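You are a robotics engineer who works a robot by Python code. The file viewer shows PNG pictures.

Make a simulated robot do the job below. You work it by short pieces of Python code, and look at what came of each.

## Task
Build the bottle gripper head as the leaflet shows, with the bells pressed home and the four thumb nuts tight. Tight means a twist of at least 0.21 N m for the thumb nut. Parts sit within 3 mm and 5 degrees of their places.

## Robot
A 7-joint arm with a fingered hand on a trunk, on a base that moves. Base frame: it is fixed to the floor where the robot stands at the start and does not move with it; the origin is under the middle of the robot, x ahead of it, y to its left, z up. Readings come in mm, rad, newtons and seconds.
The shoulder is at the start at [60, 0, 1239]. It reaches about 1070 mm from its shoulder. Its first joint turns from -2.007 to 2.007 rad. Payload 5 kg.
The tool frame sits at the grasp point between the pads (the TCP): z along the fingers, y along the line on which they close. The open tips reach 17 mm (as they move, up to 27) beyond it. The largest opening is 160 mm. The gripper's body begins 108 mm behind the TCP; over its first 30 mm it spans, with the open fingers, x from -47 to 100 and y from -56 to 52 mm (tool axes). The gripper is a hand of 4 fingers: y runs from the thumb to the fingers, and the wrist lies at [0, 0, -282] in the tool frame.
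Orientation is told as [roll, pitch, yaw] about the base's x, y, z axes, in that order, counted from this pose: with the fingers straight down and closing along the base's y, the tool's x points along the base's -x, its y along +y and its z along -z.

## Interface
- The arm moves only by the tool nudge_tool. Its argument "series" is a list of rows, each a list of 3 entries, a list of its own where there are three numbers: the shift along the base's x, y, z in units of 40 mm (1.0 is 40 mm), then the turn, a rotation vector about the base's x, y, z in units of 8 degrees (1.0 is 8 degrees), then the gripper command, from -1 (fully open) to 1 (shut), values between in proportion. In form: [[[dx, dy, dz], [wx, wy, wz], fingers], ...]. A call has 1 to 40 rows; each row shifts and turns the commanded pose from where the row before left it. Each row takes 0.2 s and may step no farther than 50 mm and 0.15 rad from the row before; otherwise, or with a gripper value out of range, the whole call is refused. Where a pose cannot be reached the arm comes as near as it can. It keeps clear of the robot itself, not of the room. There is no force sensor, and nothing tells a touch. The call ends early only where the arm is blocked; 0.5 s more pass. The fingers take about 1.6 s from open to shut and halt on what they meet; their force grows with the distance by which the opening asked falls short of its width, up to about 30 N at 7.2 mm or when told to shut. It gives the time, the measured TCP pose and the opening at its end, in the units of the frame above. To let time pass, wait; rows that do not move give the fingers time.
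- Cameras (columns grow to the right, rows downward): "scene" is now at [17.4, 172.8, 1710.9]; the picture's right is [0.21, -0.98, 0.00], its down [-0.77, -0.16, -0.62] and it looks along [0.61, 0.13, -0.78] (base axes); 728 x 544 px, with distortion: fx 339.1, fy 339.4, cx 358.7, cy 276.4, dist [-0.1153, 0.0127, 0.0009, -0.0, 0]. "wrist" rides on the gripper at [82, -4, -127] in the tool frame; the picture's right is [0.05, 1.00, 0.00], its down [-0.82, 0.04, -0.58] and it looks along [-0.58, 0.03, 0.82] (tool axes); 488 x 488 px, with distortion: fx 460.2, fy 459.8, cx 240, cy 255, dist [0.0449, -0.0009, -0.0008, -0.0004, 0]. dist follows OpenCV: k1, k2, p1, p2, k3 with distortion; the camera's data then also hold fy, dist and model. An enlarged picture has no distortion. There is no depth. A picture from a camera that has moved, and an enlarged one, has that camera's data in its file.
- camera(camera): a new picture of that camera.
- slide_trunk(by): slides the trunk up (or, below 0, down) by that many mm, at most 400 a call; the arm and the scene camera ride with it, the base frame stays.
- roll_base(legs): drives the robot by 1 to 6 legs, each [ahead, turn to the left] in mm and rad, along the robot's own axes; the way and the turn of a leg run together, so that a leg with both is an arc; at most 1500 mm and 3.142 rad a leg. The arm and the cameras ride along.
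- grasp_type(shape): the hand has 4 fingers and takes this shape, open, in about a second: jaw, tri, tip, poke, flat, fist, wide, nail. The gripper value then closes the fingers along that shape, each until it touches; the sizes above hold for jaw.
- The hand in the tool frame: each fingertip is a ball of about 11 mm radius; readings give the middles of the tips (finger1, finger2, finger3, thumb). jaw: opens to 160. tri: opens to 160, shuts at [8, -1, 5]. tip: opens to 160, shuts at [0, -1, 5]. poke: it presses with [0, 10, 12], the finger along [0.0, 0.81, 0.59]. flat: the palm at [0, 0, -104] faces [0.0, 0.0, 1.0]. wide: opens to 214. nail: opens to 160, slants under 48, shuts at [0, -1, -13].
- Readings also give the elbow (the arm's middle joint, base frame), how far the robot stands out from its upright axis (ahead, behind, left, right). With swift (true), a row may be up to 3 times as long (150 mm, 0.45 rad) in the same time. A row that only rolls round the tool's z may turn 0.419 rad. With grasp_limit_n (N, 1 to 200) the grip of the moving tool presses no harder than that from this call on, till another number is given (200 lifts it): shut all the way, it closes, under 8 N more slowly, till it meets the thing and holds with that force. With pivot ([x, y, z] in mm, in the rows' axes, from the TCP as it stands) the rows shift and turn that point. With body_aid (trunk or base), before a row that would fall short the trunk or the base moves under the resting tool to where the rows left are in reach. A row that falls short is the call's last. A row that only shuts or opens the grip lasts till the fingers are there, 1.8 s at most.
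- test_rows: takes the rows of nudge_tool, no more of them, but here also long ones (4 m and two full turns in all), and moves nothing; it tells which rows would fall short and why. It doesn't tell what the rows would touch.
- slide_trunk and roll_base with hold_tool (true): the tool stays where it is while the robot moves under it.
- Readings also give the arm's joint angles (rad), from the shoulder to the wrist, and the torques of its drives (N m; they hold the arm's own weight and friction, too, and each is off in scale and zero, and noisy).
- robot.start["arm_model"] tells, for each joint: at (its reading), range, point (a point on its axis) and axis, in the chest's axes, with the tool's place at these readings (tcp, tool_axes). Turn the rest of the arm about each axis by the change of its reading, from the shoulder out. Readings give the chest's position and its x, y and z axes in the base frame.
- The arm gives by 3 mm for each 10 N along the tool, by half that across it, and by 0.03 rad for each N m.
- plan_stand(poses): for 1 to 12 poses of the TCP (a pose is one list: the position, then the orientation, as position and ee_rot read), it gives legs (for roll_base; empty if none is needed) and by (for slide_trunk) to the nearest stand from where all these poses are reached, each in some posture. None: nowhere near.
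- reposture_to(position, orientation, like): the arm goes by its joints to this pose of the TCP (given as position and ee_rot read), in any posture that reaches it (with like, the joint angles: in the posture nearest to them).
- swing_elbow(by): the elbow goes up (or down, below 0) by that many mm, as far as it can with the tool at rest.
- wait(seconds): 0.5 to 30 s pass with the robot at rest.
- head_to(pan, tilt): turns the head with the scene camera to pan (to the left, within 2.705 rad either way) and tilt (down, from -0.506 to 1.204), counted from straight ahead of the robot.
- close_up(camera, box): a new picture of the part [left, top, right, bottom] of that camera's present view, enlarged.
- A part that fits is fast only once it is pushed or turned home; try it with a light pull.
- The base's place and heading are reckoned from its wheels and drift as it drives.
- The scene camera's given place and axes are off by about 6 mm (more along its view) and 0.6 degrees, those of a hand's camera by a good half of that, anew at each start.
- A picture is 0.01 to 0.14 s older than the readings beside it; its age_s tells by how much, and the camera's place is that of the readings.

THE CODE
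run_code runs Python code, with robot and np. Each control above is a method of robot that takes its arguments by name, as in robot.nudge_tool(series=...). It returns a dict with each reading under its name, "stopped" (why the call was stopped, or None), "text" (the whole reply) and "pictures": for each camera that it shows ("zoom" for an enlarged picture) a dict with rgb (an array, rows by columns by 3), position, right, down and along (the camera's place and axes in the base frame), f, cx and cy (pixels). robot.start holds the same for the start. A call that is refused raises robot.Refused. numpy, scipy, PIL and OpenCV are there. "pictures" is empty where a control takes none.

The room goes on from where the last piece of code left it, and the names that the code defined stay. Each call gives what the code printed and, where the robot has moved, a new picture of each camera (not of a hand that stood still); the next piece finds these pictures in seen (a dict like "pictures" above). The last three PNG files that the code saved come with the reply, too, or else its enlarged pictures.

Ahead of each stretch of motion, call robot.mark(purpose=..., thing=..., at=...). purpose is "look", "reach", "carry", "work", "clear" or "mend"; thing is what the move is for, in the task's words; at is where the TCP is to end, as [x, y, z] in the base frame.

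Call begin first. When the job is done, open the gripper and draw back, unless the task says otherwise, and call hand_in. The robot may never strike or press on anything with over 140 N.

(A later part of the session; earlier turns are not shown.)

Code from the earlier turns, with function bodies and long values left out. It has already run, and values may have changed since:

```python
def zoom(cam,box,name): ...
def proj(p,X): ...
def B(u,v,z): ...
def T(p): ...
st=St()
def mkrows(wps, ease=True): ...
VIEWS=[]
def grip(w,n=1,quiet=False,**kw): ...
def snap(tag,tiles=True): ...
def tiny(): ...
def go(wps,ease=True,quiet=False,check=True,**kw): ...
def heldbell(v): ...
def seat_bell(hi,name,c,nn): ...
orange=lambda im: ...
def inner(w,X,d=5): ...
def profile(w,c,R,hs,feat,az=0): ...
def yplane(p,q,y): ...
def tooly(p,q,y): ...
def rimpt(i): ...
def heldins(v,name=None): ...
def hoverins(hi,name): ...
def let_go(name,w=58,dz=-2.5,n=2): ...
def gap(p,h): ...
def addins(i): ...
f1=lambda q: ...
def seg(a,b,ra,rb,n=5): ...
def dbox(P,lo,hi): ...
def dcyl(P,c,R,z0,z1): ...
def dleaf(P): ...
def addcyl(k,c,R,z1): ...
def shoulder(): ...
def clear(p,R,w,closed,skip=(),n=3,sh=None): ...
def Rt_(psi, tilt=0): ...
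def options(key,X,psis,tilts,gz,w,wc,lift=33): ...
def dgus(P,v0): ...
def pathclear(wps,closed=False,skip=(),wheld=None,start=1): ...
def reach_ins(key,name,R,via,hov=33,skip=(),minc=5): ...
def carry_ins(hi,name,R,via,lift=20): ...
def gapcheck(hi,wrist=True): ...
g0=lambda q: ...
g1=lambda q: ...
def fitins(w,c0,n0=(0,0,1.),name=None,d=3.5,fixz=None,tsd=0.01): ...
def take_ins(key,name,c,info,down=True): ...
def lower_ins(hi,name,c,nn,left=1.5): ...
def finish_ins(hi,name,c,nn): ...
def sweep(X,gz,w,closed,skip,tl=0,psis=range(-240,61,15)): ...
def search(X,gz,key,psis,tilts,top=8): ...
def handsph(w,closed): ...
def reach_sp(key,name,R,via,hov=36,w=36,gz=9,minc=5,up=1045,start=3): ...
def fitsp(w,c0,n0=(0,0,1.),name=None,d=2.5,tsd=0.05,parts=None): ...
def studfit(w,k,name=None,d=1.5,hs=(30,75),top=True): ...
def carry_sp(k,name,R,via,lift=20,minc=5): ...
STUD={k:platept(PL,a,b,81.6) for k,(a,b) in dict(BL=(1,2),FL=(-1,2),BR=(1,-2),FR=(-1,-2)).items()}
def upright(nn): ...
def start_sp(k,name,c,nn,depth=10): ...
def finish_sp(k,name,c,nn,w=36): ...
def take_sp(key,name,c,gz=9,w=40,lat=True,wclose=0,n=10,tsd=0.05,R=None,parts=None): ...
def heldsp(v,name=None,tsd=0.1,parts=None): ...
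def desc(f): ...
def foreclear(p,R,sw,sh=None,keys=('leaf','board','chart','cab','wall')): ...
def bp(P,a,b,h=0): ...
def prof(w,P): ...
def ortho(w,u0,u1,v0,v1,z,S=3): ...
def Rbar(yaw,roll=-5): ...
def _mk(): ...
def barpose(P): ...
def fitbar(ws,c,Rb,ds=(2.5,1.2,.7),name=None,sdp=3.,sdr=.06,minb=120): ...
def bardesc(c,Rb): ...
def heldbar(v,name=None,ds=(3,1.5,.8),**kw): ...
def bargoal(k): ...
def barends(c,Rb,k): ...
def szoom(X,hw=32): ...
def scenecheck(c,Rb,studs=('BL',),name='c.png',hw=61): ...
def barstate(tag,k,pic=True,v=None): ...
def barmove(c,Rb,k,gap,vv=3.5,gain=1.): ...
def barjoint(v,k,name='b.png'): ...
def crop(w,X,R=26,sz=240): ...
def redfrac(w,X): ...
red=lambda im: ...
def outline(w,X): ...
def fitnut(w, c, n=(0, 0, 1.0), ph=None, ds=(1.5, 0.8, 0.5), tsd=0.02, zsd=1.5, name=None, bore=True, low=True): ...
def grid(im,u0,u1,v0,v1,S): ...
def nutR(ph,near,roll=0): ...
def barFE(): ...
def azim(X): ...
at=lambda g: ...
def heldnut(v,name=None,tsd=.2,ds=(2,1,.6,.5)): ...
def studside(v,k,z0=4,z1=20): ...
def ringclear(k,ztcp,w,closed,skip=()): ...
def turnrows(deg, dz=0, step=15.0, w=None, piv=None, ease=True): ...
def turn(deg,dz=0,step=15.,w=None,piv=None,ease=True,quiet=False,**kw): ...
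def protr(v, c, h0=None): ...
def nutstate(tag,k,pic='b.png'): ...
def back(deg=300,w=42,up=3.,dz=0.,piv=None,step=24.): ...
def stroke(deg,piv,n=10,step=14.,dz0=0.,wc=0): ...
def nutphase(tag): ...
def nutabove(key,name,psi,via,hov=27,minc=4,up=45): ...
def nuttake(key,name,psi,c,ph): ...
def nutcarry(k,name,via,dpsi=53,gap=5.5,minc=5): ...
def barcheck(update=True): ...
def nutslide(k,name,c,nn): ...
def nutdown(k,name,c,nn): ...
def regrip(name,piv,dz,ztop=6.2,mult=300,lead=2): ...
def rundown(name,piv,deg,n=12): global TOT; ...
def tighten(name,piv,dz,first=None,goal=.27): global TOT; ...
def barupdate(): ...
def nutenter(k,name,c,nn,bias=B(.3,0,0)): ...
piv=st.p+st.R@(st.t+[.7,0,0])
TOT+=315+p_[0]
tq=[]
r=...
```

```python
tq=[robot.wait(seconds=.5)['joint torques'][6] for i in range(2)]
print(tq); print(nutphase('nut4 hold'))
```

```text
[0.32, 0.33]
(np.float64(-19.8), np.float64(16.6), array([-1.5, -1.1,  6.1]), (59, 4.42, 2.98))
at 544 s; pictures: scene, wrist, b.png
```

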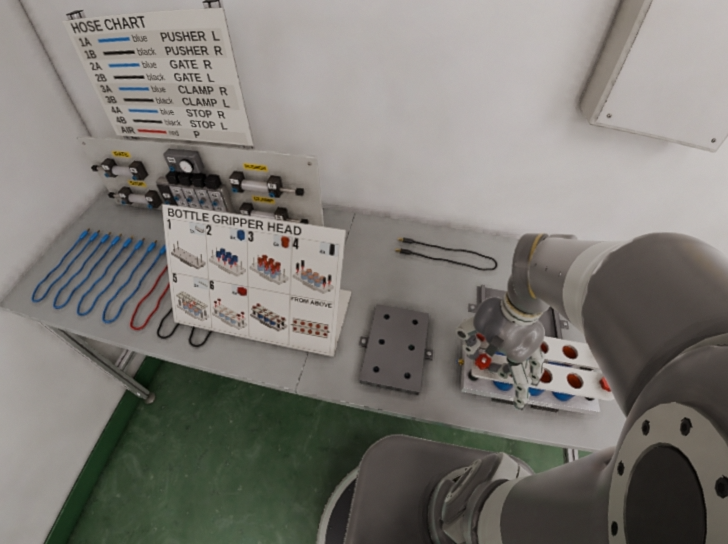

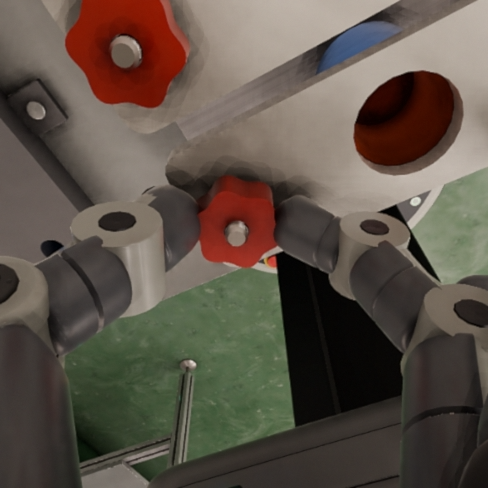

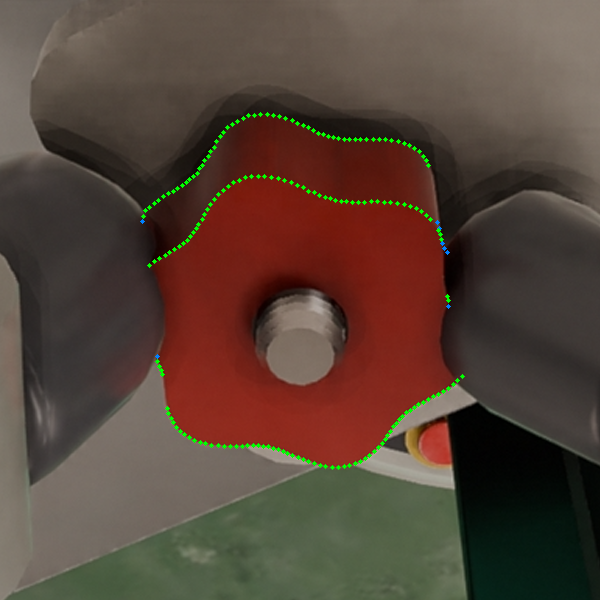

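```python
print([np.round(T(np.array(f)),1).tolist() for f in st.r['fingertips']])
R0=st.R.copy();p0=st.p.copy()
goal=B(650,-220,1105)
wps=[dict(p=p0+[0,0,10],v=6),dict(p=p0+[0,0,40],v=16),dict(p=B(560,-233,1072),w=100,v=28),dict(p=goal,w=160,v=30)]
rows,pp,RR,ww=mkrows(wps,True)
print(len(rows),robot.test_rows(series=rows)['text'])
print(np.round([T(p) for p in pp]).tolist(),np.round(ww))
tiny()
```

```text
[[70.2, 70.5, 4.8], [9.3, 18.5, 4.4], [16.6, 97.1, 6.0], [-11.7, -21.9, 3.8]]
13 every row is in reach
fingertips at the last pose, as now bent (base frame): [[704.0, 4.0, 1106.0], [678.0, 79.0, 1106.0], [644.0, 8.0, 1106.0], [680.0, 125.0, 1106.0]]
[[514.0, -240.0, 999.0], [514.0, -240.0, 1002.0], [514.0, -240.0, 1007.0], [514.0, -240.0, 1020.0], [514.0, -240.0, 1035.0], [521.0, -239.0, 1044.0], [531.0, -238.0, 1051.0], [540.0, -236.0, 1058.0], [550.0, -235.0, 1065.0], [559.0, -233.0, 1071.0], [584.0, -230.0, 1081.0], [611.0, -226.0, 1091.0], [637.0, -222.0, 1100.0], [650.0, -220.0, 1105.0]] [  0.   0.   0.   0.   0.  15.  36.  57.  78.  98. 116. 134. 151. 160.]
at 544 s; pictures: scene, wrist, t.png
```

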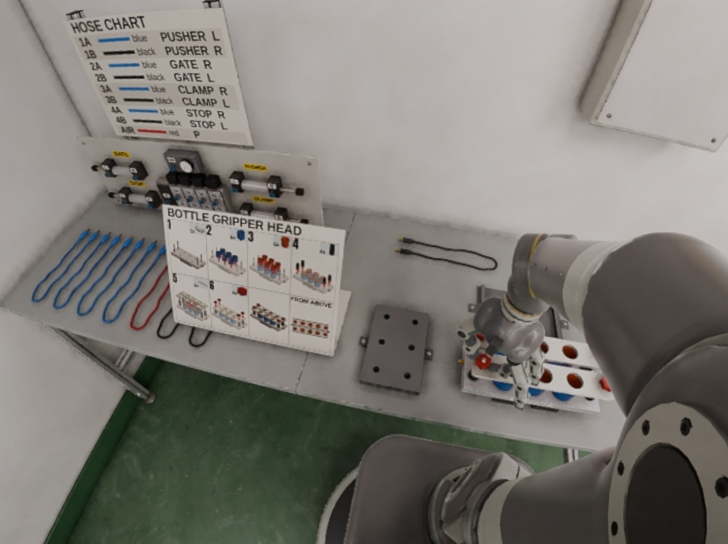

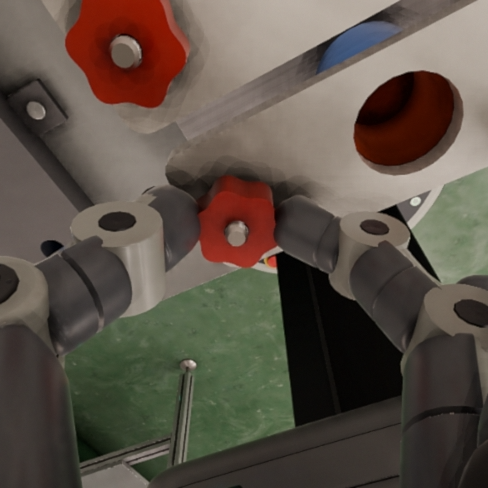

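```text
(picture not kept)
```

```python
robot.mark(purpose='clear',thing='thumb nut 4',at=[float(x) for x in goal])
grip(41)
v=snap('nut4 released')
r=go(wps)
print(r['grip_width'])
```

```text
t 545.7 stop None uvz [ 513.69 -239.95 1004.1 ] cmd [ 513.83 -240.35  998.86] rot [0.003, 0.0, 3.088] w 41.9 
  q [0.567, -0.227, 0.473, 2.515, -0.126, 0.977, 1.658] tq [-0.76, -6.51, -1.26, -9.38, -0.03, -0.08, -0.13] chest z 1136.5
  tips [0.5, 29.9, 6.5] [-0.1, -32.8, 4.5]
t 548.4 stop None uvz [ 650.78 -219.67 1111.6 ] cmd [ 650. -220. 1105.] rot [0.005, -0.001, 3.09] w 135.6 
  q [0.532, 0.005, 0.545, 2.002, -0.386, 1.346, 1.749] tq [-0.64, -13.47, 0.26, -10.78, -0.07, -0.15, -0.04] chest z 1135.7
135.6
at 548 s; pictures: scene, wrist, 3049_zoom.png, 3050_zoom.png, 3051_zoom.png
```

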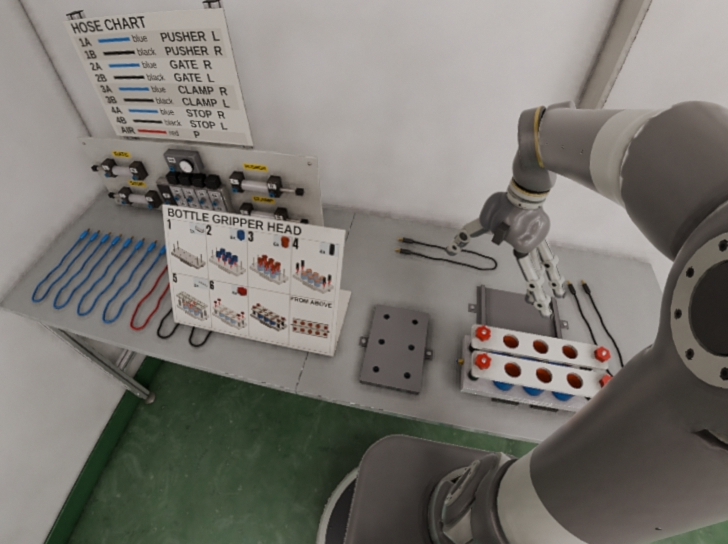

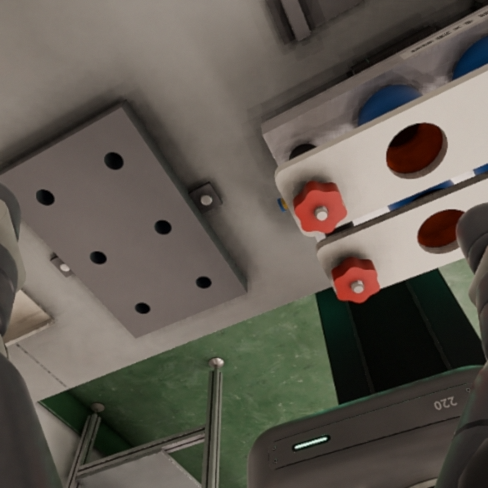

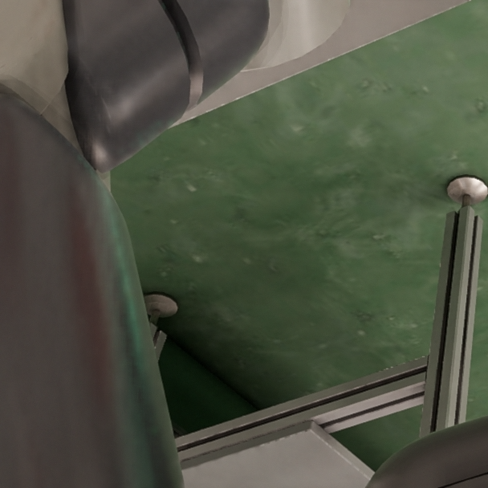

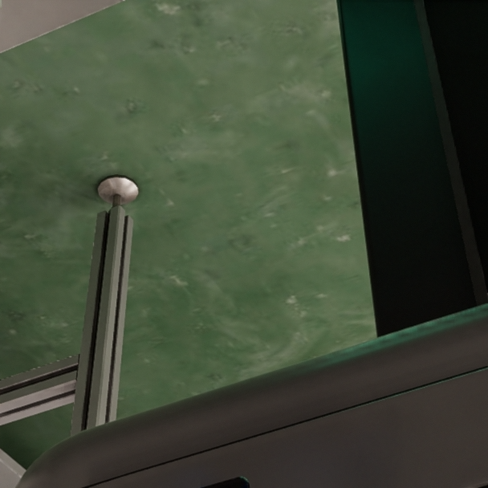

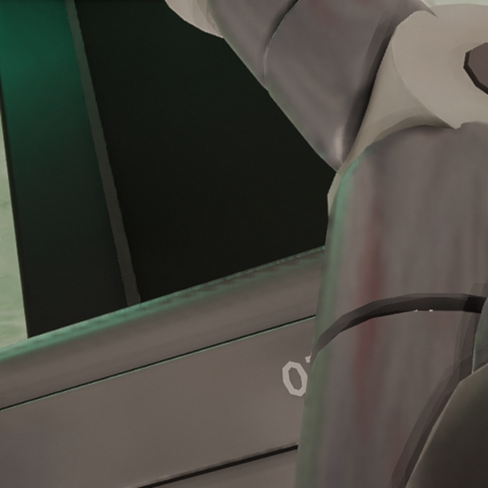

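```python
barupdate()
zoom('scene',[450,290,630,425],'a.png')
zoom('scene',[245,285,345,360],'b.png')
zoom('wrist',[250,60,488,310],'c.png')
```

```text
F [[64.0, -0.11, 0.06, 0.94], [0.0, 0.01, -0.01, 0.97], [-64.0, 0.08, 0.12, 0.98]]
   off its place [ 0.51 -0.61] yaw deg -0.25
B [[64.0, -0.05, 0.09, 0.92], [0.0, 0.16, 0.19, 0.94], [-64.0, 0.11, 0.15, 0.99]]
   off its place [1.1  0.72] yaw deg 0.07
at 548 s; pictures: a.png, b.png, c.png
```

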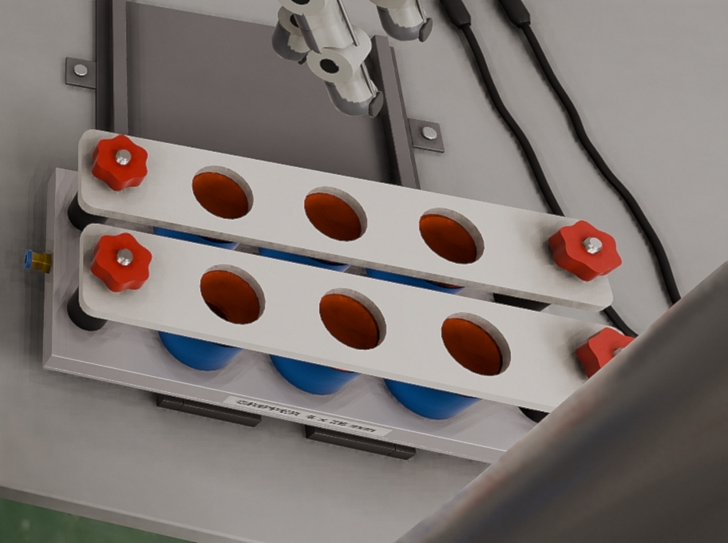

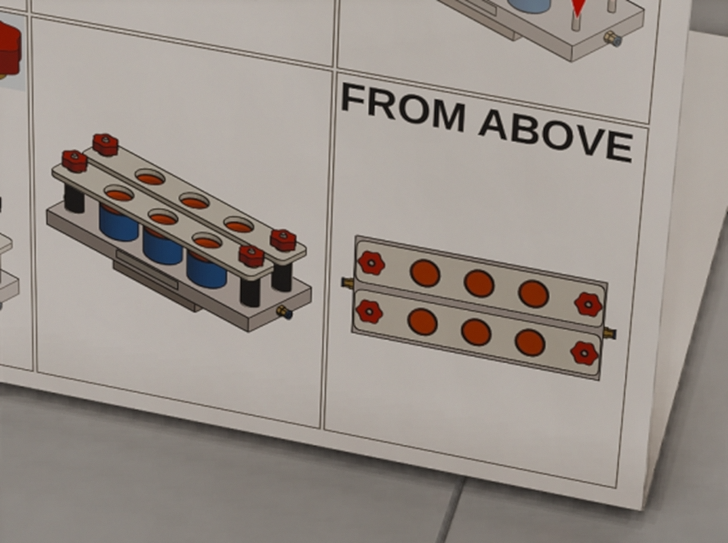

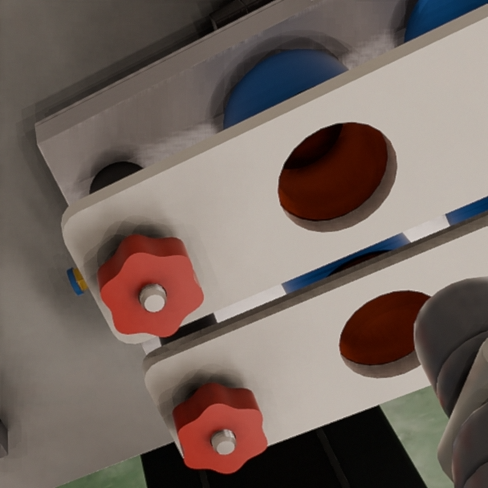

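```python
for i,v in enumerate(VIEWS):
    t=v.get('tag',v.get('name'))
    if t and ('nut' in str(t)): print(i,t,end='; ')
tiny()
```

```text
116 nut1 above; 117 nut1 open; 118 nut1 open2; 119 nut1 held; 120 nut1 open3; 121 nut1 open4; 122 nut1 held; 123 nut1 hover; 124 nut1 near; 125 nut1 on; 126 nut1 on2; 127 nut1 on3; 128 nut1 on3; 129 nut1 on3; 130 nut1 on3; 131 nut1 on4; 132 nut1 on4; 133 nut1 turn; 134 nut1 turn; 135 nut1 back; 136 nut1 turn; 137 nut1 turn; 139 nut1 snug; 140 nut1 snug; 141 nut1 snug; 142 nut1 snug; 144 nut1 snug; 145 nut1 snug; 146 nut1 snug; 147 nut1 snug; 148 nut1 snug; 149 nut1 snug; 150 nut1 snug; 151 nut1 snug; 152 nut1 snug; 153 nut1 snug; 154 nut1 snug; 155 nut1 snug; 156 nut1 snug; 160 nut1 tight; 161 nut1 tight; 162 nut1 tight; 163 nut1 tight; 164 nut1 tight; 165 nut1 tight; 166 nut1 chk; 169 nut1 tight; 170 nut1 tight; 171 nut1 tight; 172 nut1 tight; 173 thumb nut 2 above; 174 thumb nut 2 open; 175 thumb nut 2 held; 176 thumb nut 2 hover; 177 thumb nut 2 start; 178 thumb nut 2 on; 179 nut2 turn; 180 nut2 back; 181 nut2 turn; 182 nut2 back; 183 nut2 turn; 184 nut2 back; 185 nut2 tight; 186 nut2 tight; 187 nut2 tight; 188 nut2 tight; 189 nut2 tight; 190 nut2 tight; 191 nut2 tight; 192 thumb nut 3 above; 193 nut3 above; 194 thumb nut 3 open; 195 thumb nut 3 held; 196 thumb nut 3 hover; 197 thumb nut 3 near; 198 thumb nut 3 start; 199 thumb nut 3 on; 200 nut3 turn; 201 nut3 back; 202 nut3 turn; 203 nut3 back; 204 nut3 turn; 205 nut3 back; 206 nut3 tight; 207 nut3 tight; 208 nut3 tight; 209 nut3 tight; 210 thumb nut 4 above; 211 thumb nut 4 open; 212 thumb nut 4 open; 213 thumb nut 4 held; 214 thumb nut 4 hover; 215 thumb nut 4 near; 216 thumb nut 4 start; 217 thumb nut 4 on; 218 nut4 turn; 219 nut4 back; 220 nut4 turn; 221 nut4 back; 222 nut4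 turn; 223 nut4 back; 224 nut4 tight; 225 nut4 tight; 226 nut4 tight; 227 nut4 tight; 228 nut4 hold; 229 nut4 released;
at 548 s; pictures: t.png
```

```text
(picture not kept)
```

```python
def nutat(v,k):
    # use the pose readings of that picture
    w=dict(full=v['full'],tiles=v['tiles'])
    c0=STUD[k]-[0,0,4.3]
    u=proj(v['full'],c0)
    if not(30<u[0]<458 and 30<u[1]<458): return None
    best=None
    for dx in (0,-2,2):
      for dy in (0,-2,2):
        try:
            c,nn,ph,info=fitnut(w,c0+[dx,dy,0],tsd=.005,zsd=1,ds=(2.5,1.5,.8,.5),bore=False)
        except Exception as e: continue
        sc=sum(i[0] for i in info)
        if best is None or sc>best[0]: best=(sc,round(np.degrees(ph)%60,1),np.round(T(c)-T(c0),1))
        if sc>130: return best
    return best
vf=snap('final')
for k,idx in [('BL',[209,214,215,218,222,227,229,len(VIEWS)-1]),('FL',[227,229,len(VIEWS)-1]),('BR',[172,176,179,181,183,185,188,191]),('FR',[191])]:
    for i in idx: print(k,i,nutat(VIEWS[i],k))
tiny()
```

```text
BL 209 (187, np.float64(24.6), array([-1.1,  1.3, -1.4]))
BL 214 (22, np.float64(27.8), array([-22.7, -11.7,  31.1]))
BL 215 (12, np.float64(21.0), array([-4.8, -1.9,  0. ]))
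BL 218 (121, np.float64(25.4), array([-0.,  3., -1.]))
BL 222 (112, np.float64(25.4), array([ 0.8,  2.1, -0.6]))
BL 227 (118, np.float64(25.0), array([-1. ,  1.3, -0.2]))
BL 229 (113, np.float64(25.1), array([ 0. ,  1.8, -0.5]))
BL 230 (200, np.float64(25.2), array([-0.4,  1.1, -1.5]))
FL 227 (190, np.float64(17.5), array([-0.9,  1.6, -0.4]))
FL 229 (219, np.float64(18.1), array([ 0.1,  2.1, -1. ]))
FL 230 (199, np.float64(18.1), array([1.2, 1. , 0.6]))
BR 172 (151, np.float64(28.5), array([ 0.3,  2.8, -0.4]))
BR 176 (191, np.float64(29.4), array([ 1.4,  0. , -0.9]))
BR 179 (37, np.float64(29.3), array([ 2.6,  2.7, -0. ]))
BR 181 (39, np.float64(29.3), array([-0.1,  1.3,  0. ]))
BR 183 (45, np.float64(29.1), array([ 0.3,  1.1, -0. ]))
BR 185 None
BR 188 (131, np.float64(29.4), array([-1. ,  1.6, -0.5]))
BR 191 (133, np.float64(29.2), array([-1.4,  2.3, -1.7]))
FR 191 (150, np.float64(40.7), array([-1.3,  2.4, -1.5]))
at 548 s; pictures: t.png
```

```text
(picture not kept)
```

Request:
hand_in()

```text
Handed in.
```

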